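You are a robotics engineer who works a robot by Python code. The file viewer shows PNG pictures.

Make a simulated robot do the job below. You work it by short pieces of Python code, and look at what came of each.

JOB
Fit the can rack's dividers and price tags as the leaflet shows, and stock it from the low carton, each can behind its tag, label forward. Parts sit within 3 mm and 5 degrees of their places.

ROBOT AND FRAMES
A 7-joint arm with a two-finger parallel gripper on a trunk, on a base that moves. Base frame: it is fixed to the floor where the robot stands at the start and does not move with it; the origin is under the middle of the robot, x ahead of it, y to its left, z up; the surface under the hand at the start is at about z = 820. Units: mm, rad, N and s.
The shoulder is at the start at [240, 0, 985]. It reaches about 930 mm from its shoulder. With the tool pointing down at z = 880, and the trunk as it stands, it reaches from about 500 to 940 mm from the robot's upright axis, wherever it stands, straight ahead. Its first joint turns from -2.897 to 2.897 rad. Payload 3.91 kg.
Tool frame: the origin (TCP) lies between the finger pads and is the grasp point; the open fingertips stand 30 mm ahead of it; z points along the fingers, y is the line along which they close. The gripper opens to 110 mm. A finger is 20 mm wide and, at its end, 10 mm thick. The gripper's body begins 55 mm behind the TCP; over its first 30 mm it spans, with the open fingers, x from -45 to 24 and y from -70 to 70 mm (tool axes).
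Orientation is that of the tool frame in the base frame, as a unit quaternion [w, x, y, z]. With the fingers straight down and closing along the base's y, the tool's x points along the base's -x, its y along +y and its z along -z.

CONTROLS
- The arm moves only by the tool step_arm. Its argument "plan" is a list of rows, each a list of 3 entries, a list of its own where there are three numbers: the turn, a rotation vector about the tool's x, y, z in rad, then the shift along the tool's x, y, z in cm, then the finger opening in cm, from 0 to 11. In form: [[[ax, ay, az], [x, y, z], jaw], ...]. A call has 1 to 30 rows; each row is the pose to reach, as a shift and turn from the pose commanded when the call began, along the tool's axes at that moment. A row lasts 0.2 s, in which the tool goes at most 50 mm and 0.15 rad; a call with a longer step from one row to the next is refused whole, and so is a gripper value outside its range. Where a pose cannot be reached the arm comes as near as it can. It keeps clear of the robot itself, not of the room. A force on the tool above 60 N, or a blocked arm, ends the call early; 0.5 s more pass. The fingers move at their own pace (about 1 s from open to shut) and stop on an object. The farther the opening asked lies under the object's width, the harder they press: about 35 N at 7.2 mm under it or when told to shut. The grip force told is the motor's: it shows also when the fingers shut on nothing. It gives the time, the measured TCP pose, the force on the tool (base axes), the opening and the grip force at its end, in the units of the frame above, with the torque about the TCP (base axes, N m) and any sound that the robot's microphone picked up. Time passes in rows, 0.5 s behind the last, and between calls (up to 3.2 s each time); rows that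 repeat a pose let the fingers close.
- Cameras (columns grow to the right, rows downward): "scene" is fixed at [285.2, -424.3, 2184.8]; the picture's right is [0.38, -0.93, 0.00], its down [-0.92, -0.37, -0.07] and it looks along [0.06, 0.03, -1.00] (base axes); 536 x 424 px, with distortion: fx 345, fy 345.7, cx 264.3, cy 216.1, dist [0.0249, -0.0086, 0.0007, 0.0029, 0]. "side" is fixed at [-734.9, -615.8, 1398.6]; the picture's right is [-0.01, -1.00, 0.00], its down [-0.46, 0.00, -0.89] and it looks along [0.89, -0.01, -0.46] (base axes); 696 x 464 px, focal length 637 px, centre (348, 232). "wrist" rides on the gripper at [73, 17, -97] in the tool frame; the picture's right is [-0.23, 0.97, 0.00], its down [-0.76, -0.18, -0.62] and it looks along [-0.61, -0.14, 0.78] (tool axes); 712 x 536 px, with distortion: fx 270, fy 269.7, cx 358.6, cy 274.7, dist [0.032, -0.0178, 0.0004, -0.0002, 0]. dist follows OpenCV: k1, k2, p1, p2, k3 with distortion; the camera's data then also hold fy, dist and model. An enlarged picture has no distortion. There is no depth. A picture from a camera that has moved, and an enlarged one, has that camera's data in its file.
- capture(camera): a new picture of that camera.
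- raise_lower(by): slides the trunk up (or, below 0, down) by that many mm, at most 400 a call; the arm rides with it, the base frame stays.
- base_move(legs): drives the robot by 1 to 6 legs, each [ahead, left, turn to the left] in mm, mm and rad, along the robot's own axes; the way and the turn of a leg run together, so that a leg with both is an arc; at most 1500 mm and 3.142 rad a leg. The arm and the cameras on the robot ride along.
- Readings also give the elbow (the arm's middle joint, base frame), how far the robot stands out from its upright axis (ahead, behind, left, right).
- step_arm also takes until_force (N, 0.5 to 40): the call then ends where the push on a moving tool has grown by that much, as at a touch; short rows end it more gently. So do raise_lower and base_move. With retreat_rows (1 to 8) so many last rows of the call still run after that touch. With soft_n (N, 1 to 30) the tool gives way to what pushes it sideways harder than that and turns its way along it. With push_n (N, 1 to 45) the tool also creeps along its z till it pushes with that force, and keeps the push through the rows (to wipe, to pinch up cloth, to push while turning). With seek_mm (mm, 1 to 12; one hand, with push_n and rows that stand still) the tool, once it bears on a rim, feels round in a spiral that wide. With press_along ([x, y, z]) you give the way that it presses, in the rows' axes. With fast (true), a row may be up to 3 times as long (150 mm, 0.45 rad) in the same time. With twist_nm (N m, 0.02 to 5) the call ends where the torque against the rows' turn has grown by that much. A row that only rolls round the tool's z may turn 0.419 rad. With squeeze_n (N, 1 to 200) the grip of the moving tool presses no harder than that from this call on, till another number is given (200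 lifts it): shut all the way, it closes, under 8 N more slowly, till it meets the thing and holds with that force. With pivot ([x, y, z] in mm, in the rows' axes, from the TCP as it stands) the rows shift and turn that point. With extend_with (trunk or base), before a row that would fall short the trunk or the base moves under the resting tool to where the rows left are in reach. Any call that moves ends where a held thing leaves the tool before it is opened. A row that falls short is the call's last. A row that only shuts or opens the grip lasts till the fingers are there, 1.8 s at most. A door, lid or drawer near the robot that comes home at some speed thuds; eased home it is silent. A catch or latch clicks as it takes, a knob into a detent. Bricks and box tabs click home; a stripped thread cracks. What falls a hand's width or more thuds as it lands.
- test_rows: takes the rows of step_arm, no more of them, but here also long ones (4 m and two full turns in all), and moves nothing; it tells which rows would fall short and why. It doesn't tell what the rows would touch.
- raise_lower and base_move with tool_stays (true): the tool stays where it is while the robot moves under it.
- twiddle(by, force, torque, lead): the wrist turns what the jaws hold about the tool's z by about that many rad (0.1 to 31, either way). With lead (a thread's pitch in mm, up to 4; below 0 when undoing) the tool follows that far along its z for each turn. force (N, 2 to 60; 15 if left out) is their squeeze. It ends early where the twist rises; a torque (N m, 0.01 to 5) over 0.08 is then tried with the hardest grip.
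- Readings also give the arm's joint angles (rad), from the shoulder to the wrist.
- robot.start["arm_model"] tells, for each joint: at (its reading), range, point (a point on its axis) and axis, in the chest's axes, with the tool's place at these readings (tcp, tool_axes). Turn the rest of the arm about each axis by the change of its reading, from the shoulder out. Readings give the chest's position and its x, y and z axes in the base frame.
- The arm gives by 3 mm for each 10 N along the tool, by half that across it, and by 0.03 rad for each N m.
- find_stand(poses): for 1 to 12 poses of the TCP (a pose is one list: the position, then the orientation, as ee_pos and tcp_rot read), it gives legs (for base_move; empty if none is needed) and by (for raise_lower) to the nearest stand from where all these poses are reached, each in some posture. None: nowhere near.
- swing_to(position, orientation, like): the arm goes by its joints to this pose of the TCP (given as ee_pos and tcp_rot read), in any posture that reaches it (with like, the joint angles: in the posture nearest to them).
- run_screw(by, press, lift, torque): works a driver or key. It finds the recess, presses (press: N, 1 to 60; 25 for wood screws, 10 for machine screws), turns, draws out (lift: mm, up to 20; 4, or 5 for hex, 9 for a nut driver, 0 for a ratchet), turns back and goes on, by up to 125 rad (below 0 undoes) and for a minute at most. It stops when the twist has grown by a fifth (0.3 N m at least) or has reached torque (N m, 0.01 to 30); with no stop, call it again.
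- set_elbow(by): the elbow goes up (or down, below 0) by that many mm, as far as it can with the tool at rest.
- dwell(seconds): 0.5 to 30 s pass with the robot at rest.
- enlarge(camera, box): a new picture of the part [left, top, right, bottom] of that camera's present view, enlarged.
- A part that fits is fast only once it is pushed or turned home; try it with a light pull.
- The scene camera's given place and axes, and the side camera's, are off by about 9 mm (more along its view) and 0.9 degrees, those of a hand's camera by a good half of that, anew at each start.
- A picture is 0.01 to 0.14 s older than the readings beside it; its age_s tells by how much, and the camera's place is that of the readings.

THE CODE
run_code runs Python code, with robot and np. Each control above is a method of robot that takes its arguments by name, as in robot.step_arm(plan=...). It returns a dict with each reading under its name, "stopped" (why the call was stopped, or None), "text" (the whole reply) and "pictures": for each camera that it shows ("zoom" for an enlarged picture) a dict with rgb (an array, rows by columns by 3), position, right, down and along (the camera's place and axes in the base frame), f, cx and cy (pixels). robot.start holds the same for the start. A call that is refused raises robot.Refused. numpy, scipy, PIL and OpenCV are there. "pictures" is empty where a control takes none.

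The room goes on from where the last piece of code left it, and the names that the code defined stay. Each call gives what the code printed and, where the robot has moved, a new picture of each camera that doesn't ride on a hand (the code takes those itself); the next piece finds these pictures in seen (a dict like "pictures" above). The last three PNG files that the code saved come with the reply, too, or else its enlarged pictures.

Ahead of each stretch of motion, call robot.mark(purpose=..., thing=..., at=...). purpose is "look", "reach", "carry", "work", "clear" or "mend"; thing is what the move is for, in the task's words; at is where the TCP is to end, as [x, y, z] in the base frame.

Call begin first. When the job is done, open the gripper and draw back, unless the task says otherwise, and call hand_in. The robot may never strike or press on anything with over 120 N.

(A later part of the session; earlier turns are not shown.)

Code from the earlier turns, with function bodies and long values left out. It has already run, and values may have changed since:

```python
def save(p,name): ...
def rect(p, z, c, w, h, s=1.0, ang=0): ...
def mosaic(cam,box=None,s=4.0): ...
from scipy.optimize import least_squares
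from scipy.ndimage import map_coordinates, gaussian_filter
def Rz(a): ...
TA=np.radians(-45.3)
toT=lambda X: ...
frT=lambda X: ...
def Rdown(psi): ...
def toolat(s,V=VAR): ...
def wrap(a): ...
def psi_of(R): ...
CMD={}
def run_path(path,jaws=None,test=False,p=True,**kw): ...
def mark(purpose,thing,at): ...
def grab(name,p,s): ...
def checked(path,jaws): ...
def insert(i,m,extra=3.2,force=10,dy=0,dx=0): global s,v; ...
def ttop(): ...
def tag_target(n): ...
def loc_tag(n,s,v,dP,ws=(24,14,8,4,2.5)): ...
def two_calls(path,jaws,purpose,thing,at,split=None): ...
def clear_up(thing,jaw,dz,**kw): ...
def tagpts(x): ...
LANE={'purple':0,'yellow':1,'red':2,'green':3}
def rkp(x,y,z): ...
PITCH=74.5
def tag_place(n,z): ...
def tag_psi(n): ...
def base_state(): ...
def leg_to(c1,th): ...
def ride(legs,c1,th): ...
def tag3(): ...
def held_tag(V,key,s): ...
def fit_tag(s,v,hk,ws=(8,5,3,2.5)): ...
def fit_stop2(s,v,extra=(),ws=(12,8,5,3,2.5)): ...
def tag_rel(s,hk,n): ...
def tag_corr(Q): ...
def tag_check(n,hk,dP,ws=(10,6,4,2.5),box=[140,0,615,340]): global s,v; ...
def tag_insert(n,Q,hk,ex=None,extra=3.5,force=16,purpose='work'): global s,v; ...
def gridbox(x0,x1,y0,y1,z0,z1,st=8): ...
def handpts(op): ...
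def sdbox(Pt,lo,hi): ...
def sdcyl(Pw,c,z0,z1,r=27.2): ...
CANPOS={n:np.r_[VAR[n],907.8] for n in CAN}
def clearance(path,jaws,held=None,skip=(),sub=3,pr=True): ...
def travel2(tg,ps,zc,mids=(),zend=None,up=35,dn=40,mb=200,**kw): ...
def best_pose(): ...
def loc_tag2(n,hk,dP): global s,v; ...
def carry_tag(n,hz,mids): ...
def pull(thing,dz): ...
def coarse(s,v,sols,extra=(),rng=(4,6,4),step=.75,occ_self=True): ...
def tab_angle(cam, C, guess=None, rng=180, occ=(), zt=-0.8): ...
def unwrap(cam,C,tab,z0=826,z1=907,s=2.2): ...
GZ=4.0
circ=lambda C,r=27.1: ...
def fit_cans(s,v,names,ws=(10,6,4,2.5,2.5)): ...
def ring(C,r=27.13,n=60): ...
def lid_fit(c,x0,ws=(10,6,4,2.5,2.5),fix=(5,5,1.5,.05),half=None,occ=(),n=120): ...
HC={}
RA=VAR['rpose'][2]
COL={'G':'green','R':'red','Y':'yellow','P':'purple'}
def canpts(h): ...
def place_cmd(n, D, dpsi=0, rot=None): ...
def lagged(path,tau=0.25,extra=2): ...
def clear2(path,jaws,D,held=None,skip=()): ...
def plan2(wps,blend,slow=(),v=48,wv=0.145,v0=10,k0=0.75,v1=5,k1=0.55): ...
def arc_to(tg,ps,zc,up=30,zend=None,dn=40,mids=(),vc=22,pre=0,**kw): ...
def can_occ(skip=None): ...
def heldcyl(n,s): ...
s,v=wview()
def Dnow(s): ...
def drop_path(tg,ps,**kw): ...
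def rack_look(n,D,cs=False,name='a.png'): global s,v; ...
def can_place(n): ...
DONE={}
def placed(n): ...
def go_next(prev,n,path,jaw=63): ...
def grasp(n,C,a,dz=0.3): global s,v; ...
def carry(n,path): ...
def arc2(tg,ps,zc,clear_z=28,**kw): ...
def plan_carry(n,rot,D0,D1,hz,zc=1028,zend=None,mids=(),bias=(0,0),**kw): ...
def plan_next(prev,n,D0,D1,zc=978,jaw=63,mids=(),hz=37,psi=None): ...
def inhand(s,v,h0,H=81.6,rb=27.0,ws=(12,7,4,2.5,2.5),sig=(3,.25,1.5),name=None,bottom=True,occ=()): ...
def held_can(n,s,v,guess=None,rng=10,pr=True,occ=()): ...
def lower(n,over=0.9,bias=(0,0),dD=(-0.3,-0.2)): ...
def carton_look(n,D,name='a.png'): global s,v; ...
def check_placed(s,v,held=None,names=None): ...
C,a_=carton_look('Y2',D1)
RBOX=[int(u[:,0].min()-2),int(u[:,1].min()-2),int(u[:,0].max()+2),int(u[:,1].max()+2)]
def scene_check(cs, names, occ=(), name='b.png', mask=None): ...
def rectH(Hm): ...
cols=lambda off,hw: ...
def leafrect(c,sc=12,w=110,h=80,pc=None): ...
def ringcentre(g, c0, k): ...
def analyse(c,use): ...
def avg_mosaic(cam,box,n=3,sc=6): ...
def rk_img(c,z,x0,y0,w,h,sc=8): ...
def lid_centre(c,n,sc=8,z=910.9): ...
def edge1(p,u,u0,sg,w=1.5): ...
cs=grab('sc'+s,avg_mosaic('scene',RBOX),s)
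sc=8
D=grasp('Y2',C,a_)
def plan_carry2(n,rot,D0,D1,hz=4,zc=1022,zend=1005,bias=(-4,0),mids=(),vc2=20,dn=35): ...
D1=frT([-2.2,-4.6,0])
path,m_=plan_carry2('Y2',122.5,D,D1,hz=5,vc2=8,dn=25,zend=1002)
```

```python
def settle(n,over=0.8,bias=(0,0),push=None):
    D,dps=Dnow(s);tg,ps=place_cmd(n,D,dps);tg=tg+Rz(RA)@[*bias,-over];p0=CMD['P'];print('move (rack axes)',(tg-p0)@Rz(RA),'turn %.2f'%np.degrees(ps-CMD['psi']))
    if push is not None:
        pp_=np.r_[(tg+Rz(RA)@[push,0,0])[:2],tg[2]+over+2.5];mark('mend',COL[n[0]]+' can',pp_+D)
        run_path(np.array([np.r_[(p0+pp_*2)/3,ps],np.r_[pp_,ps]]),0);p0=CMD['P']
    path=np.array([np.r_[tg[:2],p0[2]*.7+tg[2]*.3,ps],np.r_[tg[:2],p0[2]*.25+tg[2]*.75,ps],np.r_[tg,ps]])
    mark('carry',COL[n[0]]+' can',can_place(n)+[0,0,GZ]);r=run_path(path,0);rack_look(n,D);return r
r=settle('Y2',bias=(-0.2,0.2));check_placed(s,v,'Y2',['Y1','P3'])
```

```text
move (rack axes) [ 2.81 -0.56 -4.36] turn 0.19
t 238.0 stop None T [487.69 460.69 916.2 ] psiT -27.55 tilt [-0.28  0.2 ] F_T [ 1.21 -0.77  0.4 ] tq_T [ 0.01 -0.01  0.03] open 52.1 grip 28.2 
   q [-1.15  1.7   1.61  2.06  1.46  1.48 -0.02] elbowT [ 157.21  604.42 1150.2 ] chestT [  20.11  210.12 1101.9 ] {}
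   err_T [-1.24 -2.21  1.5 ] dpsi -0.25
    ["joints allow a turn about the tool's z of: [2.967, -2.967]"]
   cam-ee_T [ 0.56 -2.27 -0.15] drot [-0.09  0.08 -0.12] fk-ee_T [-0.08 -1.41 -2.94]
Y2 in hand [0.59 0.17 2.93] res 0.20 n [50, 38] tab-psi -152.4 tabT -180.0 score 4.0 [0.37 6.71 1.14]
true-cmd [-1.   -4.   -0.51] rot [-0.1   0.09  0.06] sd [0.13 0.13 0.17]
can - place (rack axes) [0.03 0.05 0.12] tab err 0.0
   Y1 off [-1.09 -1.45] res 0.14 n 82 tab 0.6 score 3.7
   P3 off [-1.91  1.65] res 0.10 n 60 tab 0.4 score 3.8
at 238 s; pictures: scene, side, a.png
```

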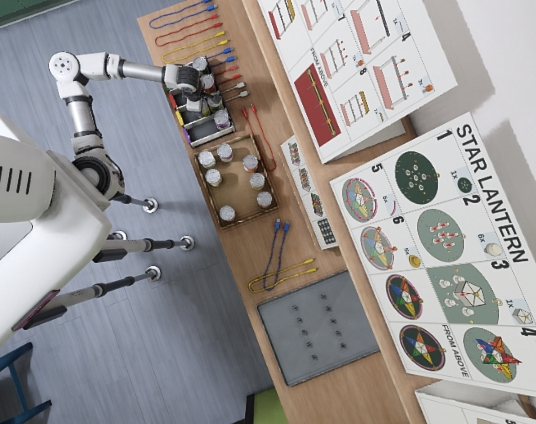

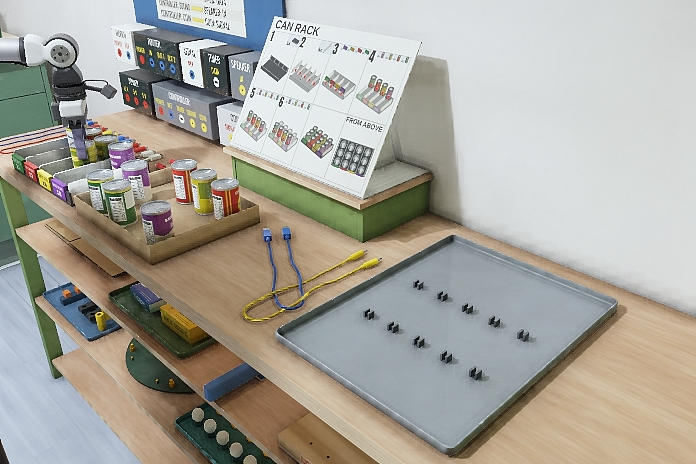

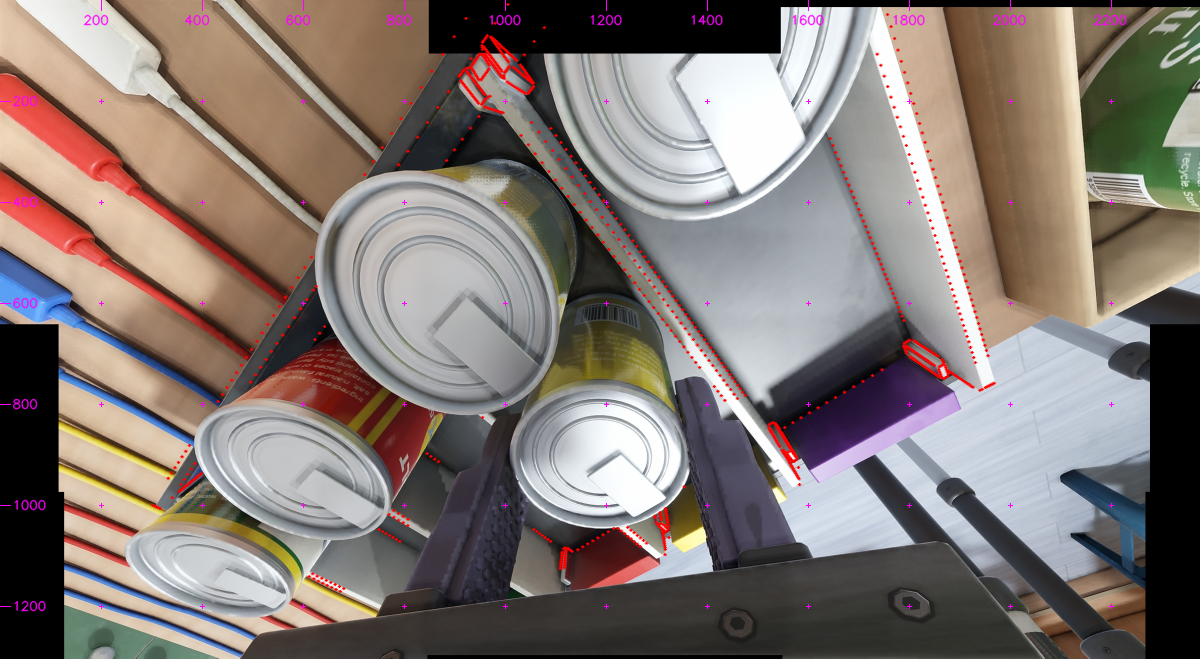

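```python
placed('Y2');D0=Dnow(s)[0];D1=frT([-2,-5,1.5])
path,m_=plan_next('Y2','R2',D0,D1,zc=986);assert m_>2.8
r=go_next('Y2','R2',path)
C,a_=carton_look('R2',D1)
cs=grab('sc'+s,avg_mosaic('scene',RBOX,1),s);save(rect(cs,911,rkp(0,0,0),420,260,2.5,RA),'b.png')
```

```text
clear {'Y2': (4.1, 0.0), 'R2': (9.6, 13.0), 'Y3': (11.0, 13.0), 'divs': (11.7, 1.0), 'Y1': (15.1, 0.0)} 
 lag  {'Y2': (3.5, 3.3), 'R2': (10.7, 15.0), 'divs': (11.7, 1.0), 'Y3': (13.5, 15.0), 'Y1': (15.1, 0.0)}
12 rows
    ['mean force: [0.05, -0.27, 0.3]', "joints allow a turn about the tool's z of: [2.967, -2.967]"]
t 241.5 stop None T [583.04 184.85 949.  ] psiT 6.25 tilt [ 0.18 -0.18] F_T [-0.21 -1.06  0.3 ] tq_T [0.01 0.01 0.03] open 63.2 grip 0.1 
   q [-0.42  1.85  1.65  1.89  1.32  1.42 -1.15] elbowT [ 375.67  476.44 1201.5 ] chestT [  20.46  211.04 1104.1 ] {}
   err_T [-3.42 -4.44  1.7 ] dpsi -0.25
    ["joints allow a turn about the tool's z of: [4.189, -1.92]"]
   cam-ee_T [1.44 0.86 0.95] drot [-0.11  0.09  0.  ] fk-ee_T [ 0.8   1.   -1.42]
true-cmd [-2.54 -4.45  2.33] rot [-0.16  0.09 -0.17] sd [0.09 0.12 0.1 ]
R2 lid - model [-0.05 -0.   -0.  ] res 0.05 n 73 tabT -23.5 (was -23.8) score 1.8
at 242 s; pictures: scene, side, a.png, b.png
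```

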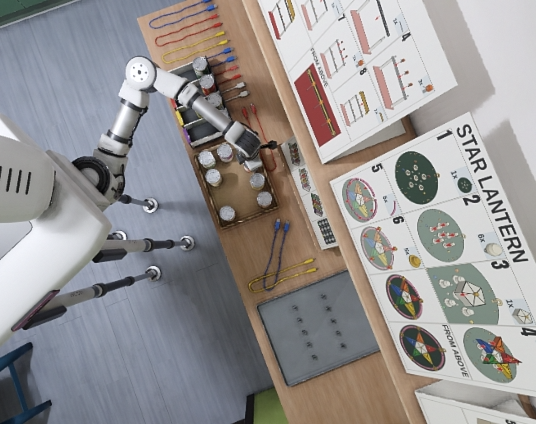

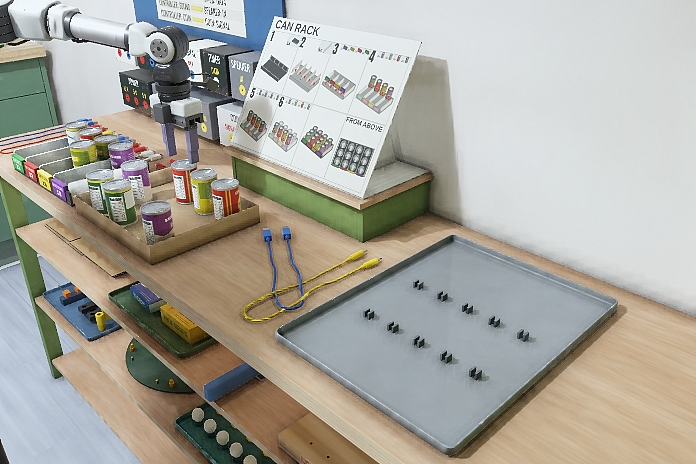

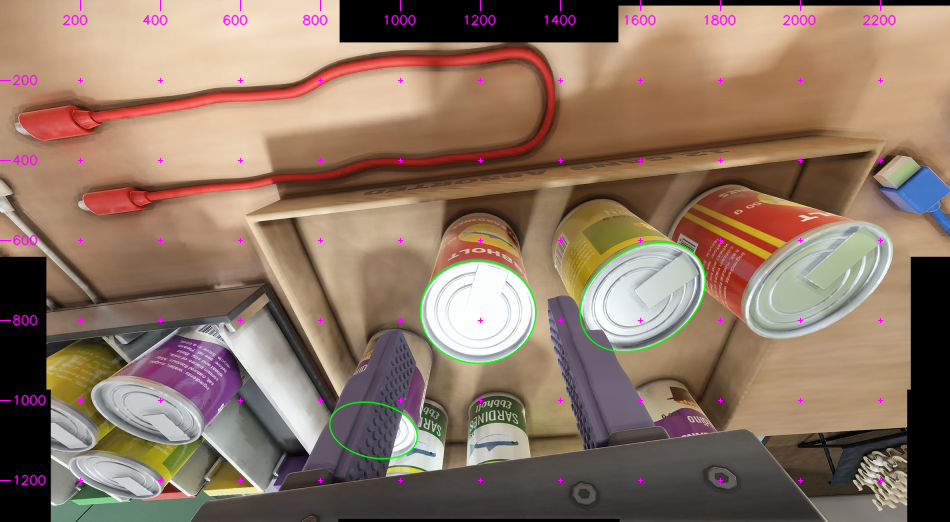

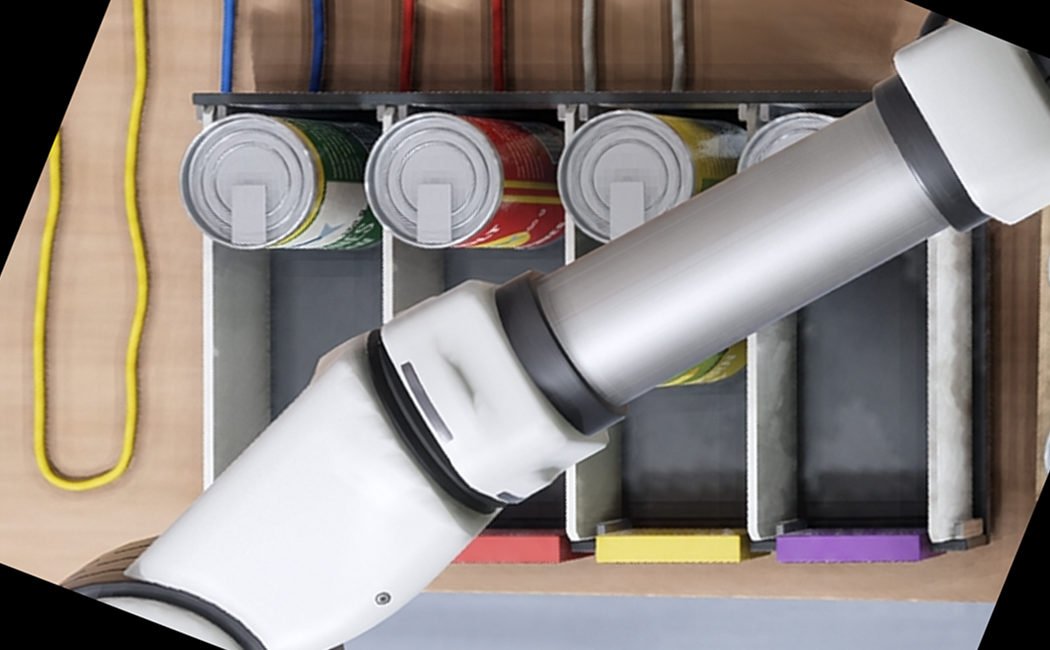

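```python
D=grasp('R2',C,a_)
if HC['R2']['sc']<2.6: HC['R2']['da']=wrap(a_-psi_of(toolat(s)[1]))
D1=frT([-1.3,-4.8,-1.2])
path,m_=plan_carry2('R2',-156.2,D,D1,hz=5,vc2=8,dn=25,zc=1016,zend=1018)
print(np.c_[toT(path[:,:3]),np.degrees(path[:,3]-TA)])
```

```text
clear {'Y3': (3.7, 4.0), 'R2': (4.2, 1.0), 'P2': (37.5, 4.0), 'leaflet': (39.8, 4.0), 'R3': (73.4, 4.0)} 
 lag  {'R2': (4.1, 2.0), 'Y3': (5.4, 4.0), 'P2': (37.7, 6.0), 'leaflet': (40.6, 6.0), 'R3': (73.5, 6.0)}
t 243.5 stop None T [584.11 183.94 910.2 ] psiT 6.51 tilt [-0.14  0.29] F_T [ 0.21 -0.07  0.8 ] tq_T [0.01 0.04 0.  ] open 52.3 grip 27.4 
   q [-0.41  1.8   1.71  1.91  1.4   1.36 -1.18] elbowT [ 380.54  478.38 1181.8 ] chestT [  20.53  210.97 1104.1 ] {}
   err_T [-2.84 -4.8   1.03] dpsi 0.01
    ["joints allow a turn about the tool's z of: [4.189, -1.92]"]
   cam-ee_T [0.5  1.08 1.28] drot [-0.05  0.06  0.18] fk-ee_T [ 0.26  1.72 -0.26]
true-cmd [-2.83 -4.92  1.34] rot [-0.02 -0.03 -0.  ] sd [0.5  0.13 0.39]
R2 in hand [0.29 0.03 2.35] res 0.09 n [50, 40] tab-psi -30.8 tabT -24.3 score 1.9 [0.06 6.82 2.36]
24 rows to [485.77 537.82 919.7 ] psiT -149.9 v 29.0
clear {'Y3': (4.7, 0.0), 'R1': (7.8, 19.7), 'divs': (8.0, 21.3), 'Y2': (11.0, 24.0), 'P3': (23.0, 9.7)} 
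 lag  {'Y3': (4.7, 0.0), 'divs': (6.4, 22.3), 'R1': (7.0, 20.7), 'Y2': (10.2, 20.3), 'P2': (22.3, 7.3)}
clear {'R1': (6.2, 19.7), 'divs': (8.2, 24.0), 'Y2': (9.1, 24.0), 'P3': (20.4, 9.7), 'Y1': (20.6, 15.7)} 
 lag  {'R1': (5.2, 20.3), 'divs': (6.2, 22.3), 'Y2': (9.9, 19.7), 'Y1': (19.9, 17.0), 'P3': (20.2, 10.7)}
[[ 586.95  188.74  923.31    6.5 ]
 [ 586.95  188.74  949.23    6.5 ]
 [ 586.95  188.74  977.17    0.77]
 [ 585.68  193.11 1002.9    -7.42]
 [ 579.49  214.48 1013.39  -15.61]
 [ 571.76  241.14 1016.24  -23.79]
 [ 563.98  267.98 1016.45  -31.98]
 [ 556.2   294.83 1016.61  -40.17]
 [ 548.42  321.67 1016.76  -48.35]
 [ 540.64  348.51 1016.92  -56.54]
 [ 532.86  375.35 1017.07  -64.73]
 [ 525.08  402.19 1017.22  -72.92]
 [ 517.3   429.03 1017.38  -81.1 ]
 [ 509.52  455.87 1017.53  -89.29]
 [ 502.21  481.1  1017.5   -97.48]
 [ 497.42  497.65 1016.47 -105.66]
 [ 494.47  507.8  1015.07 -113.85]
 [ 491.95  516.52 1013.09 -122.04]
 [ 488.14  529.65 1007.34 -130.23]
 [ 485.77  537.82  986.53 -138.41]
 [ 485.77  537.82  958.59 -146.6 ]
 [ 485.77  537.82  937.86 -149.87]
 [ 485.77  537.82  926.23 -149.87]
 [ 485.77  537.82  919.7  -149.87]]
at 244 s; pictures: scene, side, a.png
```

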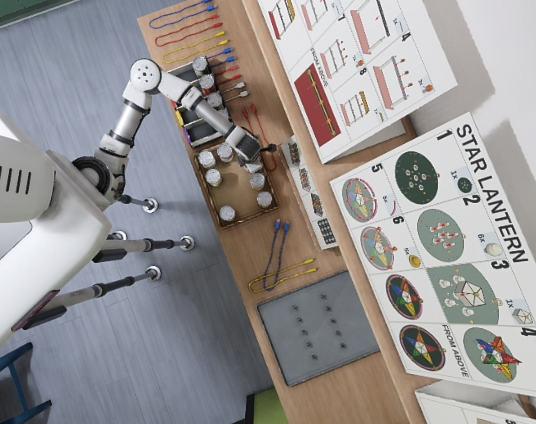

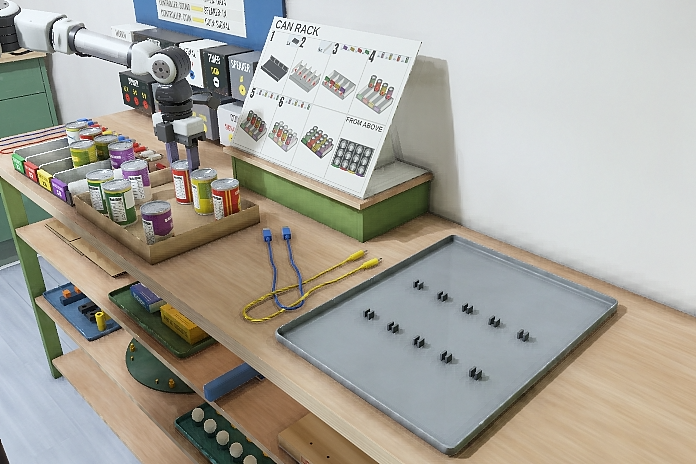

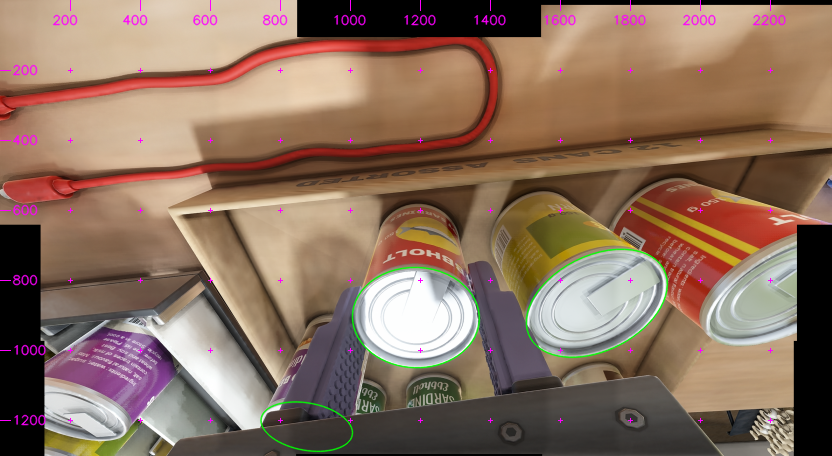

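```python
r=carry('R2',path)
rack_look('R2',D1,cs=True,name='b.png');check_placed(s,v,'R2')
```

```text
t 248.7 stop None T [483.48 534.78 919.9 ] psiT -149.65 tilt [-0.1   0.13] F_T [-0.64  0.63 -1.3 ] tq_T [ 0.   -0.03 -0.01] open 52.2 grip 27.5 
   q [-1.23  1.59  1.53  1.93  1.54  1.61  2.31] elbowT [ 130.39  607.88 1110.2 ] chestT [  20.4   209.98 1103.  ] {}
   err_T [-2.29 -3.04  0.2 ] dpsi 0.23
    ["joints allow a turn about the tool's z of: [0.698, -5.236]"]
   cam-ee_T [ 0.75 -1.78  1.3 ] drot [-0.21  0.03 -0.18] fk-ee_T [-0.31 -0.4  -0.55]
R2 in hand [0.34 0.05 2.27] res 0.09 n [49, 40] tab-psi -29.4 tabT -179.1 score 2.9 [0.04 6.86 2.01]
coarse [ 2.31  0.   -1.    0.    2.23 -1.   -1.    0.  ] n 639
true-cmd [-1.41 -5.81 -1.04] rot [ 0.03 -0.   -0.04] sd [0.14 0.09 0.11]
can - place (rack axes) [-4.18 -1.03  5.24] tab err 0.8
   Y1 off [-0.33 -2.14] res 0.23 n 39 tab 0.5 score 2.6
   P3 off [-1.55  1.1 ] res 0.48 n 39 tab -0.5 score 3.1
   Y2 off [ 0.64 -1.24] res 0.12 n 71 tab 0.1 score 3.3
at 249 s; pictures: scene, side, b.png
```

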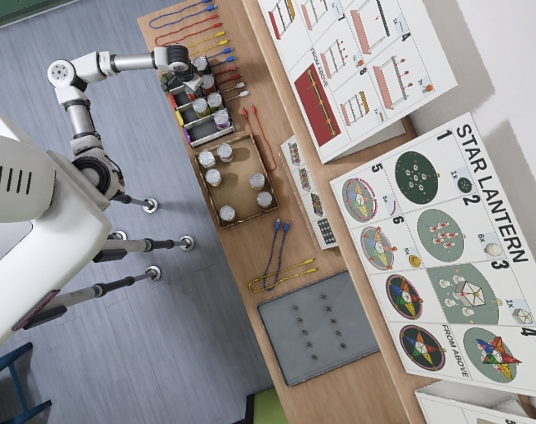

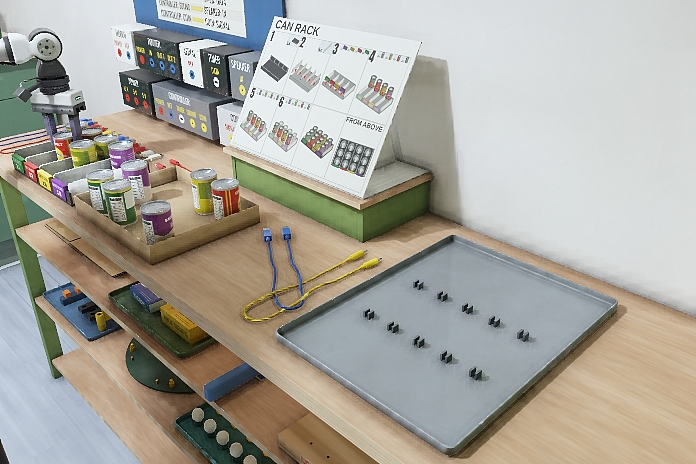

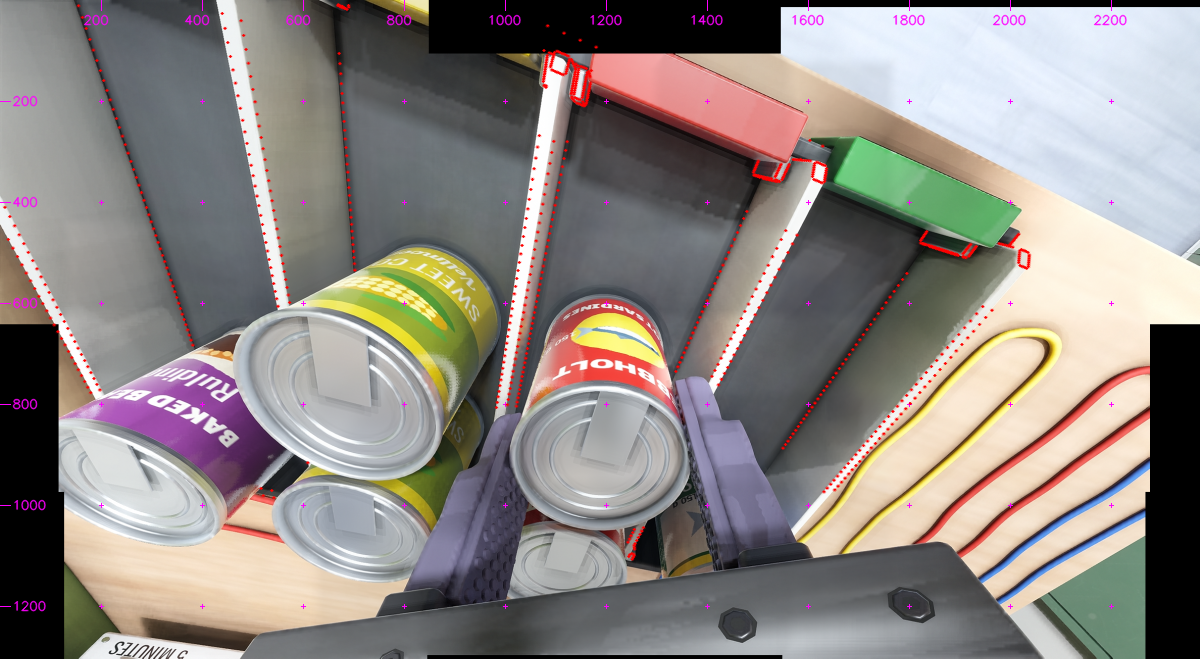

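```python
r=settle('R2',bias=(0.3,0.3));check_placed(s,v,'R2',['Y2','Y1'])
```

```text
move (rack axes) [ 4.47  1.32 -6.03] turn -0.79
t 249.6 stop None T [488.21 536.71 913.7 ] psiT -150.80 tilt [0. 0.] F_T [ 0.85 -0.56  1.4 ] tq_T [-0.    0.11 -0.02] open 52.2 grip 27.8 
   q [-1.22  1.58  1.54  1.91  1.55  1.6   2.33] elbowT [ 134.84  609.25 1109.8 ] chestT [  20.26  209.84 1103.1 ] {}
   err_T [-2.03 -2.44  0.03] dpsi -0.13
    ["joints allow a turn about the tool's z of: [0.524, -5.236]"]
   cam-ee_T [-0.36 -2.01  1.1 ] drot [ 0.03  0.07 -0.04] fk-ee_T [-0.32 -0.14  0.48]
R2 in hand [-0.41 -0.12  2.93] res 0.18 n [50, 40] tab-psi -29.3 tabT 179.9 score 2.9 [0.12 6.9  2.26]
true-cmd [-1.48 -4.92 -0.62] rot [ 0.03 -0.05  0.04] sd [0.14 0.1  0.12]
can - place (rack axes) [ 0.98  1.42 -1.04] tab err -0.2
   Y2 off [ 0.05 -0.77] res 0.19 n 71 tab -0.1 score 3.5
   Y1 off [-0.97 -1.7 ] res 0.20 n 40 tab 0.4 score 2.9
at 250 s; pictures: scene, side, a.png
```

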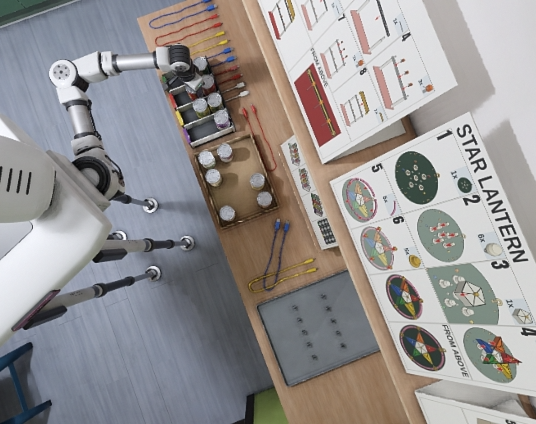

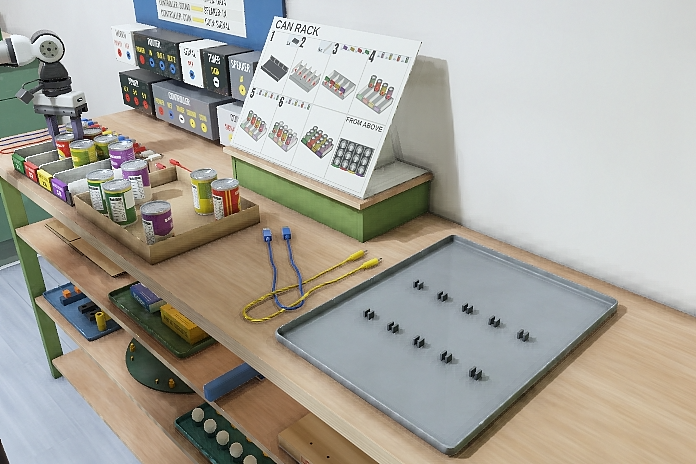

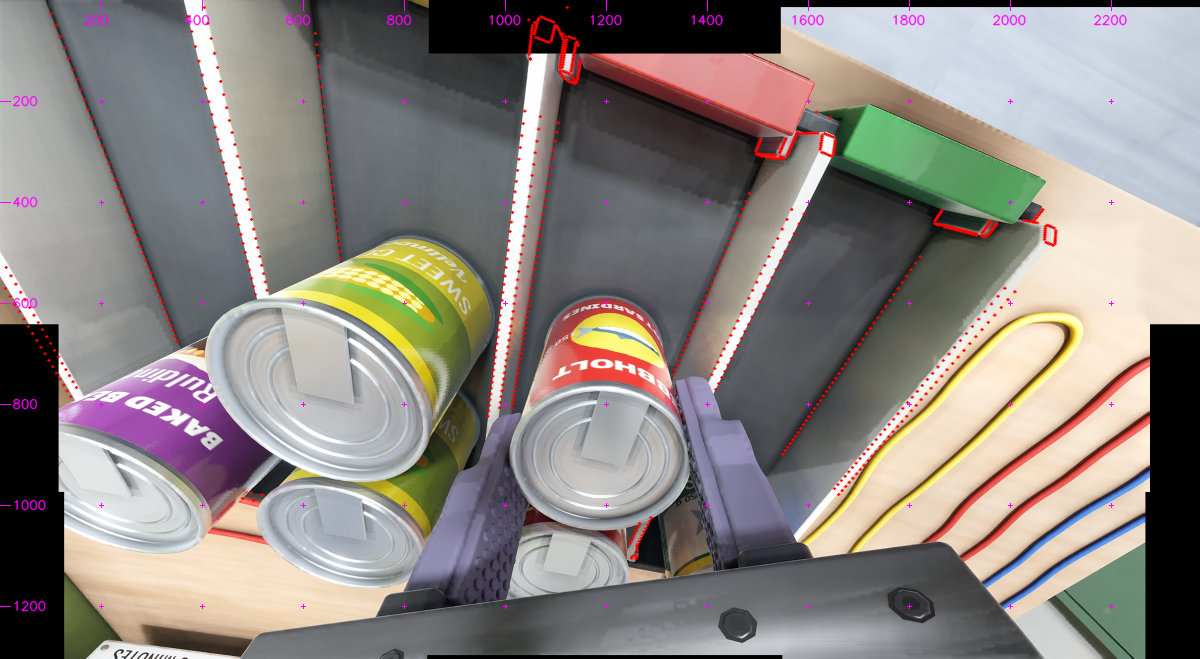

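```python
P_,R_=toolat(s);HC['R2']['C']=P_+R_@[0.34,0.05,2.27];print((HC['R2']['C']-can_place('R2'))@Rz(RA))
placed('R2');CANPOS['Y2']=can_place('Y2')+Rz(RA)@[0.2,-0.8,-.2];D0=Dnow(s)[0];D1=frT([-2.3,-3.2,1])
path,m_=plan_next('R2','G2',D0,D1,zc=986);assert m_>2.8
r=go_next('R2','G2',path)
C,a_=carton_look('G2',D1)
cs=grab('sc'+s,avg_mosaic('scene',RBOX,1),s);save(rect(cs,911,rkp(0,0,0),420,260,2.5,RA),'b.png')
```

```text
[ 0.23  1.2  -0.38]
clear {'R2': (4.2, 0.0), 'Y2': (5.4, 0.0), 'G2': (9.7, 15.0), 'divs': (10.5, 0.0), 'R1': (10.6, 0.0)} 
 lag  {'R2': (3.5, 3.3), 'Y2': (5.4, 0.0), 'divs': (10.5, 0.0), 'R1': (10.6, 0.0), 'G2': (11.5, 17.0)}
14 rows
    ['mean force: [-0.09, 0.01, 0.11]', "joints allow a turn about the tool's z of: [0.524, -5.236]"]
t 254.0 stop None T [433.83 187.18 948.1 ] psiT -150.33 tilt [0.14 0.21] F_T [-0.07  0.07 -0.2 ] tq_T [ 0.    0.   -0.04] open 63.2 grip 0.0 
   q [-0.63  1.76  1.48  2.39  1.38  1.49  1.26] elbowT [ 326.18  529.5  1175.  ] chestT [  20.26  209.84 1103.  ] {}
   err_T [-1.56 -3.01  0.3 ] dpsi -0.33
    ["joints allow a turn about the tool's z of: [1.745, -4.363]"]
   cam-ee_T [-0.13 -0.4   0.51] drot [0.09 0.   0.12] fk-ee_T [-1.06 -0.33 -0.75]
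true-cmd [-2.14 -4.82  0.1 ] rot [ 0.08 -0.04 -0.01] sd [0.12 0.11 0.13]
G2 lid - model [0.01 0.01 0.  ] res 0.07 n 73 tabT 7.6 (was 7.6) score 3.2
at 254 s; pictures: scene, side, a.png, b.png
```

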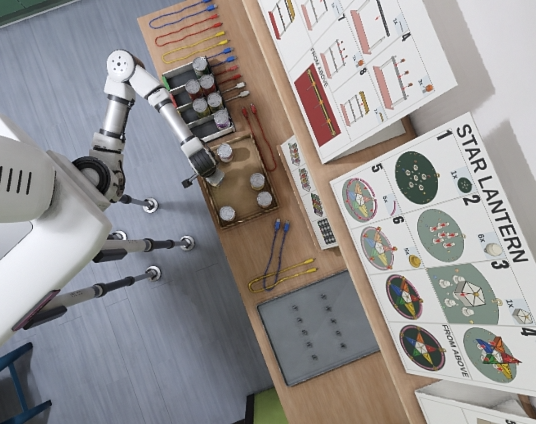

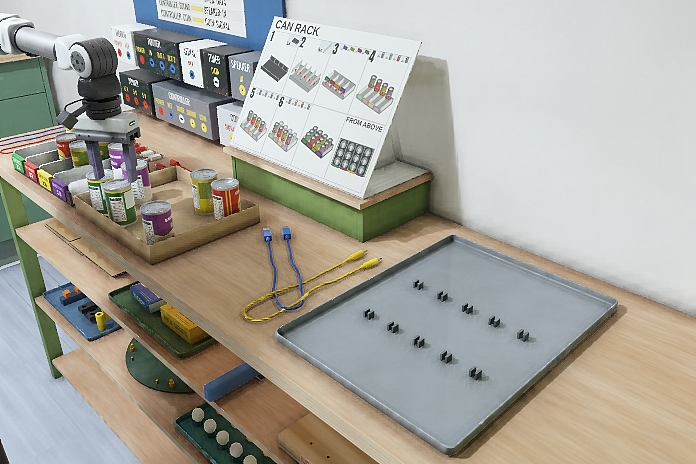

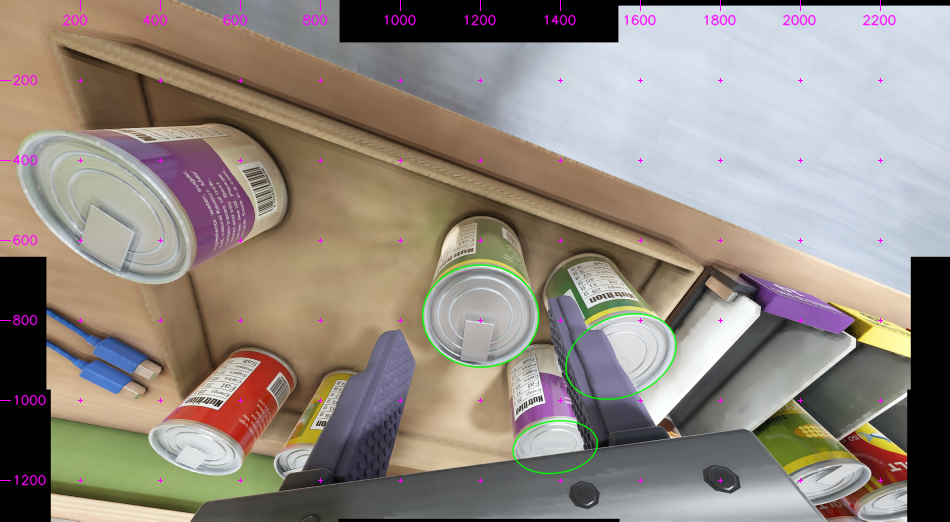

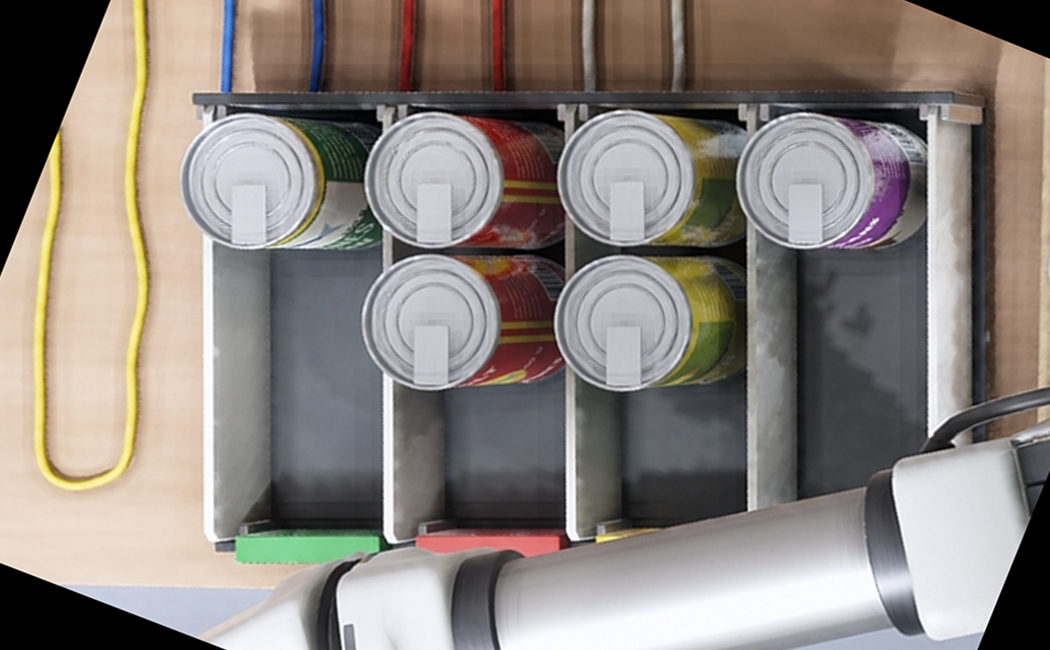

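```python
scene_check(cs,list(DONE),mask=lambda p:(p[:,0]>-60)|((p[:,1]>100)&(p[:,0]>-92)),name='b.png');
D=grasp('G2',C,a_)
D1=frT([-1,-5.3,-1.5])
path,m_=plan_carry2('G2',172.4,D,D1,hz=5,vc2=8,dn=25,zc=1018,zend=1016)
print(np.c_[toT(path[:,:3]),np.degrees(path[:,3]-TA)])
```

```text
rack shift in this view [ 0.34 -0.68  0.34] n 807 res 0.33
   G3 off far [-1.82 -1.29] all [-1.83 -1.31] res 0.33 0.30 tab 0.4 score 2.6
   R1 off far [-1.59  0.58] all [-1.62  0.57] res 0.06 0.10 tab 0.0 score 2.7
   Y1 off far [-0.98 -2.01] all [-0.99 -1.97] res 0.05 0.09 tab 0.4 score 2.6
   P3 off far [-2.16  0.87] all [-2.12  0.71] res 0.05 0.11 tab -0.0 score 2.6
   Y2 off far [-0.39 -0.65] all [-0.4 -0.6] res 0.03 0.08 tab 0.1 score 2.8
   R2 off far [0.14 1.81] all [0.12 1.85] res 0.03 0.07 tab -0.4 score 2.8
clear {'G2': (4.1, 1.0), 'G1': (5.6, 4.0), 'P2': (64.8, 4.0), 'P1': (76.1, 4.0), 'Y3': (81.4, 4.0)} 
 lag  {'G2': (3.8, 2.0), 'G1': (6.8, 6.0), 'P2': (65.1, 6.0), 'P1': (76.4, 6.0), 'Y3': (82.5, 6.0)}
t 256.6 stop None T [433.4  188.03 910.6 ] psiT -150.33 tilt [0.16 0.32] F_T [ 0.14  0.42 -0.2 ] tq_T [ 0.02 -0.01  0.01] open 52.4 grip 28.0 
   q [-0.62  1.72  1.58  2.4   1.48  1.45  1.25] elbowT [ 334.64  533.08 1153.6 ] chestT [  20.33  209.91 1103.  ] {}
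   err_T [-1.83 -3.8  -0.8 ] dpsi -0.33
    ["joints allow a turn about the tool's z of: [1.745, -4.189]"]
   cam-ee_T [0.22 0.07 1.77] drot [ 0.09 -0.08  0.16] fk-ee_T [-0.75 -0.1   0.86]
true-cmd [-1.43 -4.38  0.1 ] rot [ 0.01 -0.01 -0.01] sd [0.78 0.32 0.63]
G2 in hand [0.28 0.17 3.93] res 0.23 n [50, 40] tab-psi 157.8 tabT 7.5 score 4.1 [-0.16  6.9   1.14]
26 rows to [484.75 612.76 921.58] psiT 22.3 v 29.0
clear {'G3': (7.1, 22.3), 'divs': (7.3, 23.3), 'G1': (7.5, 0.0), 'R2': (9.8, 26.0), 'Y2': (19.7, 15.7)} 
 lag  {'G1': (6.3, 5.3), 'divs': (6.8, 24.3), 'G3': (7.3, 24.3), 'R2': (8.7, 22.3), 'Y2': (19.7, 16.7)}
clear {'G3': (6.6, 22.3), 'divs': (8.2, 23.0), 'R2': (8.9, 26.0), 'Y2': (18.1, 15.7), 'R1': (23.7, 16.7)} 
 lag  {'divs': (5.8, 24.3), 'G3': (6.9, 25.0), 'R2': (7.0, 22.0), 'Y2': (18.1, 16.7), 'R1': (23.1, 18.7)}
[[ 435.23  191.83  925.55 -150.  ]
 [ 435.23  191.83  951.49 -150.  ]
 [ 435.23  191.83  979.45 -144.28]
 [ 435.78  196.53 1005.04 -136.12]
 [ 438.41  218.87 1015.2  -127.96]
 [ 441.66  246.49 1017.69 -119.79]
 [ 444.93  274.26 1017.61 -111.63]
 [ 448.19  302.03 1017.48 -103.46]
 [ 451.46  329.8  1017.34  -95.3 ]
 [ 454.73  357.57 1017.21  -87.13]
 [ 457.99  385.33 1017.08  -78.97]
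 [ 461.26  413.1  1016.95  -70.8 ]
 [ 464.53  440.87 1016.82  -62.64]
 [ 467.79  468.64 1016.68  -54.47]
 [ 471.06  496.41 1016.55  -46.31]
 [ 474.33  524.18 1016.42  -38.14]
 [ 477.49  551.04 1016.2   -29.98]
 [ 479.64  569.34 1015.1   -21.81]
 [ 480.96  580.56 1013.59  -13.65]
 [ 481.98  589.24 1011.73   -5.48]
 [ 483.5   602.14 1006.76    2.68]
 [ 484.75  612.76  988.47   10.84]
 [ 484.75  612.76  960.52   19.01]
 [ 484.75  612.76  939.76   22.28]
 [ 484.75  612.76  928.11   22.28]
 [ 484.75  612.76  921.58   22.28]]
at 257 s; pictures: scene, side, b.png, a.png
```

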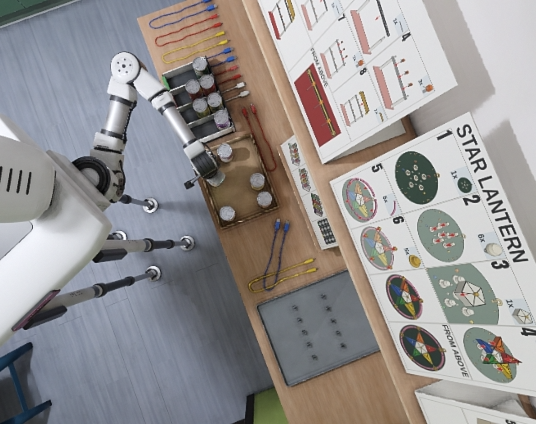

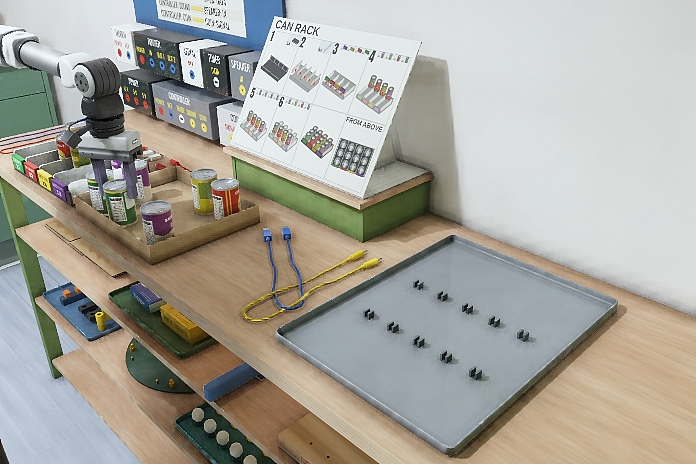

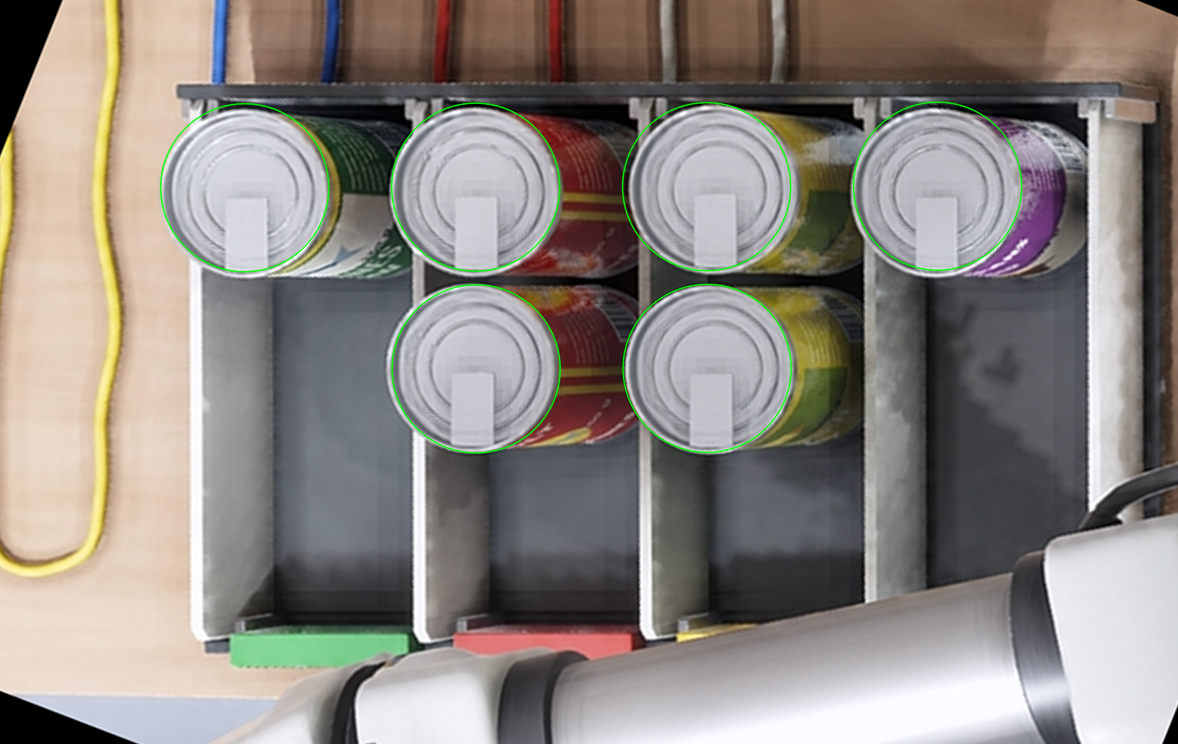

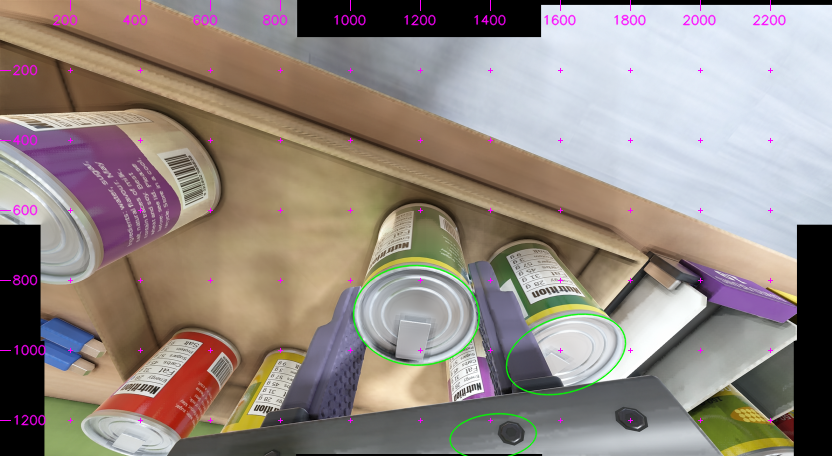

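```python
CANPOS['R2']=can_place('R2')+Rz(RA)@[0.15,1.7,-.2]
r=carry('G2',path)
rack_look('G2',D1,cs=True,name='b.png');check_placed(s,v,'G2',['G3','R1','R2'])
```

```text
t 262.1 stop None T [483.02 609.38 919.5 ] psiT 21.98 tilt [-0.22  0.05] F_T [ 0.42  0.29 -1.2 ] tq_T [ 0.02  0.05 -0.04] open 52.4 grip 27.7 
   q [-1.24  1.83  1.74  1.74  1.33  1.36 -0.45] elbowT [ 126.34  598.81 1189.5 ] chestT [  20.4   209.98 1102.9 ] {}
   err_T [-1.72 -3.38 -2.08] dpsi -0.29
    ["joints allow a turn about the tool's z of: [3.491, -2.618]"]
   cam-ee_T [-0.02 -1.05  1.53] drot [ 0.02 -0.15  0.15] fk-ee_T [-0.2  -0.6   0.43]
G2 in hand [0.1  0.06 4.05] res 0.15 n [50, 5] tab-psi 157.5 tabT 179.5 score 3.1 [0.06 6.71 0.65]
coarse [2.26 0.   0.   0.   2.13 0.   0.   1.  ] n 491
true-cmd [-1.18 -5.3  -1.13] rot [ 0.09 -0.03  0.05] sd [0.09 0.09 0.18]
can - place (rack axes) [-4.4   0.03  5.23] tab err -0.6
   G3 off [-1.62 -0.07] res 0.10 n 118 tab 0.1 score 4.4
   R1 off [-1.36  0.09] res 0.16 n 72 tab -0.2 score 4.5
   R2 off [0.4  1.28] res 0.12 n 37 tab -0.6 score 4.2
at 262 s; pictures: scene, side, b.png
```

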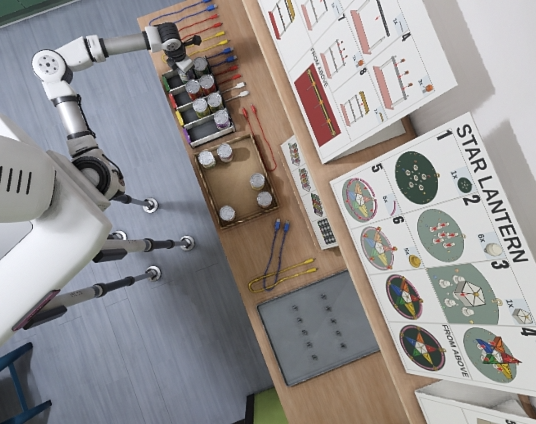

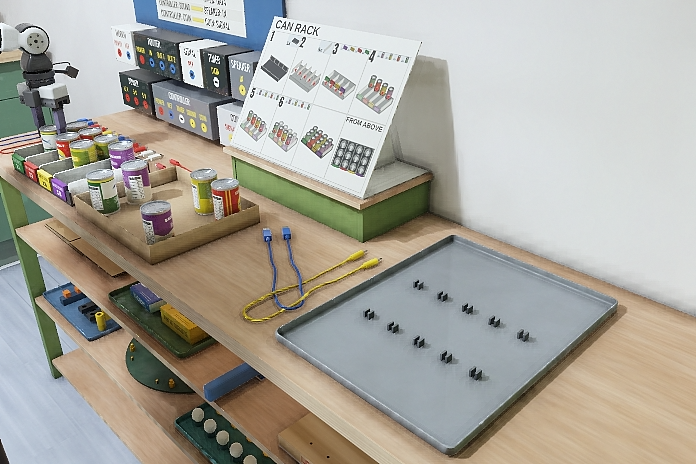

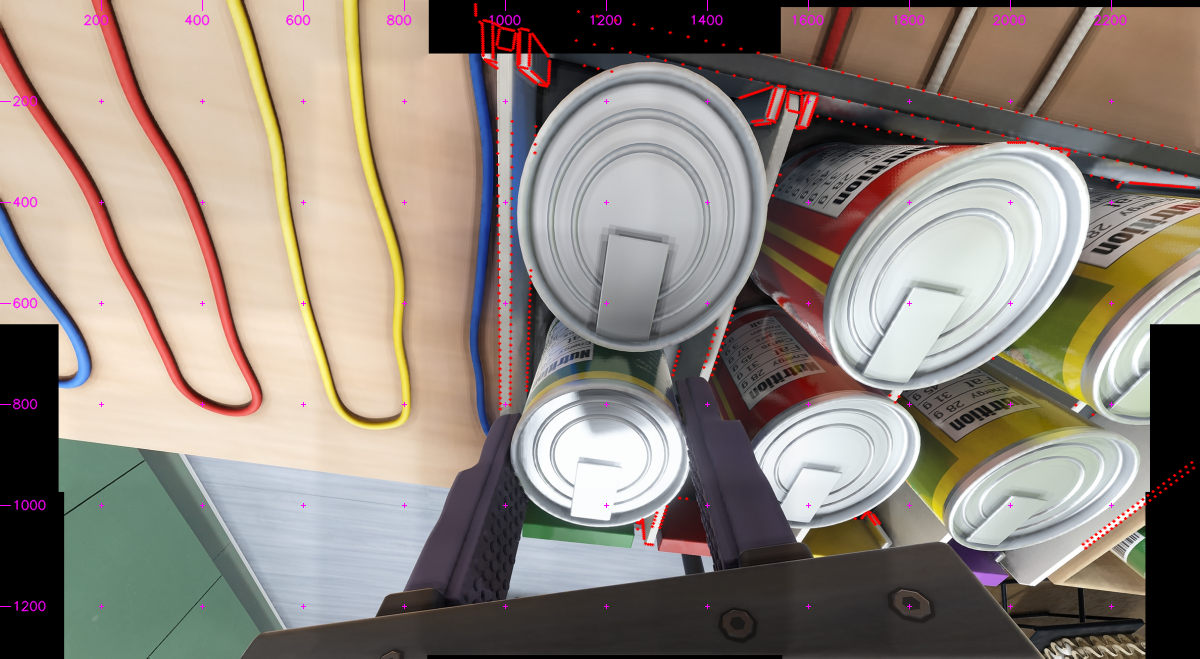

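```python
def ybias(k=0.6): return tuple(-(Rdown(CMD['psi'])@[0,k,0]@Rz(RA))[:2])
def keep_h(n,h):
    P_,R_=toolat(s);HC[n]['h']=np.array(h);HC[n]['C']=P_+R_@h;print('can - place with the hover grip',(HC[n]['C']+R_@[0,.6,0]-can_place(n))@Rz(RA))
HC['G2']['h']=np.array([0.2,0.15,4.0]);h_=HC['G2']['h'].copy()
r=settle('G2',bias=ybias());keep_h('G2',h_);check_placed(s,v,'G2',['G3','R1','R2'])
```

```text
move (rack axes) [ 4.04  0.57 -6.1 ] turn 0.55
t 262.9 stop None T [486.98 610.67 916.5 ] psiT 22.46 tilt [-0.07  0.25] F_T [-0.86  1.27  1.7 ] tq_T [ 0.11 -0.02 -0.02] open 52.4 grip 27.3 
   q [-1.22  1.83  1.75  1.73  1.34  1.35 -0.46] elbowT [ 131.83  602.94 1186.8 ] chestT [  20.33  209.77 1103.1 ] {}
   err_T [-1.81 -2.66  1.01] dpsi -0.37
    ["joints allow a turn about the tool's z of: [3.491, -2.618]"]
   cam-ee_T [ 0.77 -1.48 -0.09] drot [-0.05 -0.02  0.12] fk-ee_T [ 0.86 -1.07 -0.7 ]
G2 in hand [-0.04  0.05  4.15] res 0.10 n [49, 0] tab-psi 157.3 tabT 179.8 score 3.0 [0.1  6.77 0.59]
true-cmd [-0.57 -5.11 -0.15] rot [0.01 0.09 0.01] sd [0.08 0.08 0.17]
can - place (rack axes) [ 0.07  0.73 -0.03] tab err -0.3
can - place with the hover grip [0.63 0.19 0.18]
   G3 off [-1.71 -0.13] res 0.10 n 117 tab 0.1 score 4.3
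   R1 off [-1.46 -0.05] res 0.17 n 72 tab -0.1 score 4.6
   R2 off [0.29 1.16] res 0.16 n 27 tab -1.0 score 3.9
at 263 s; pictures: scene, side, a.png
```

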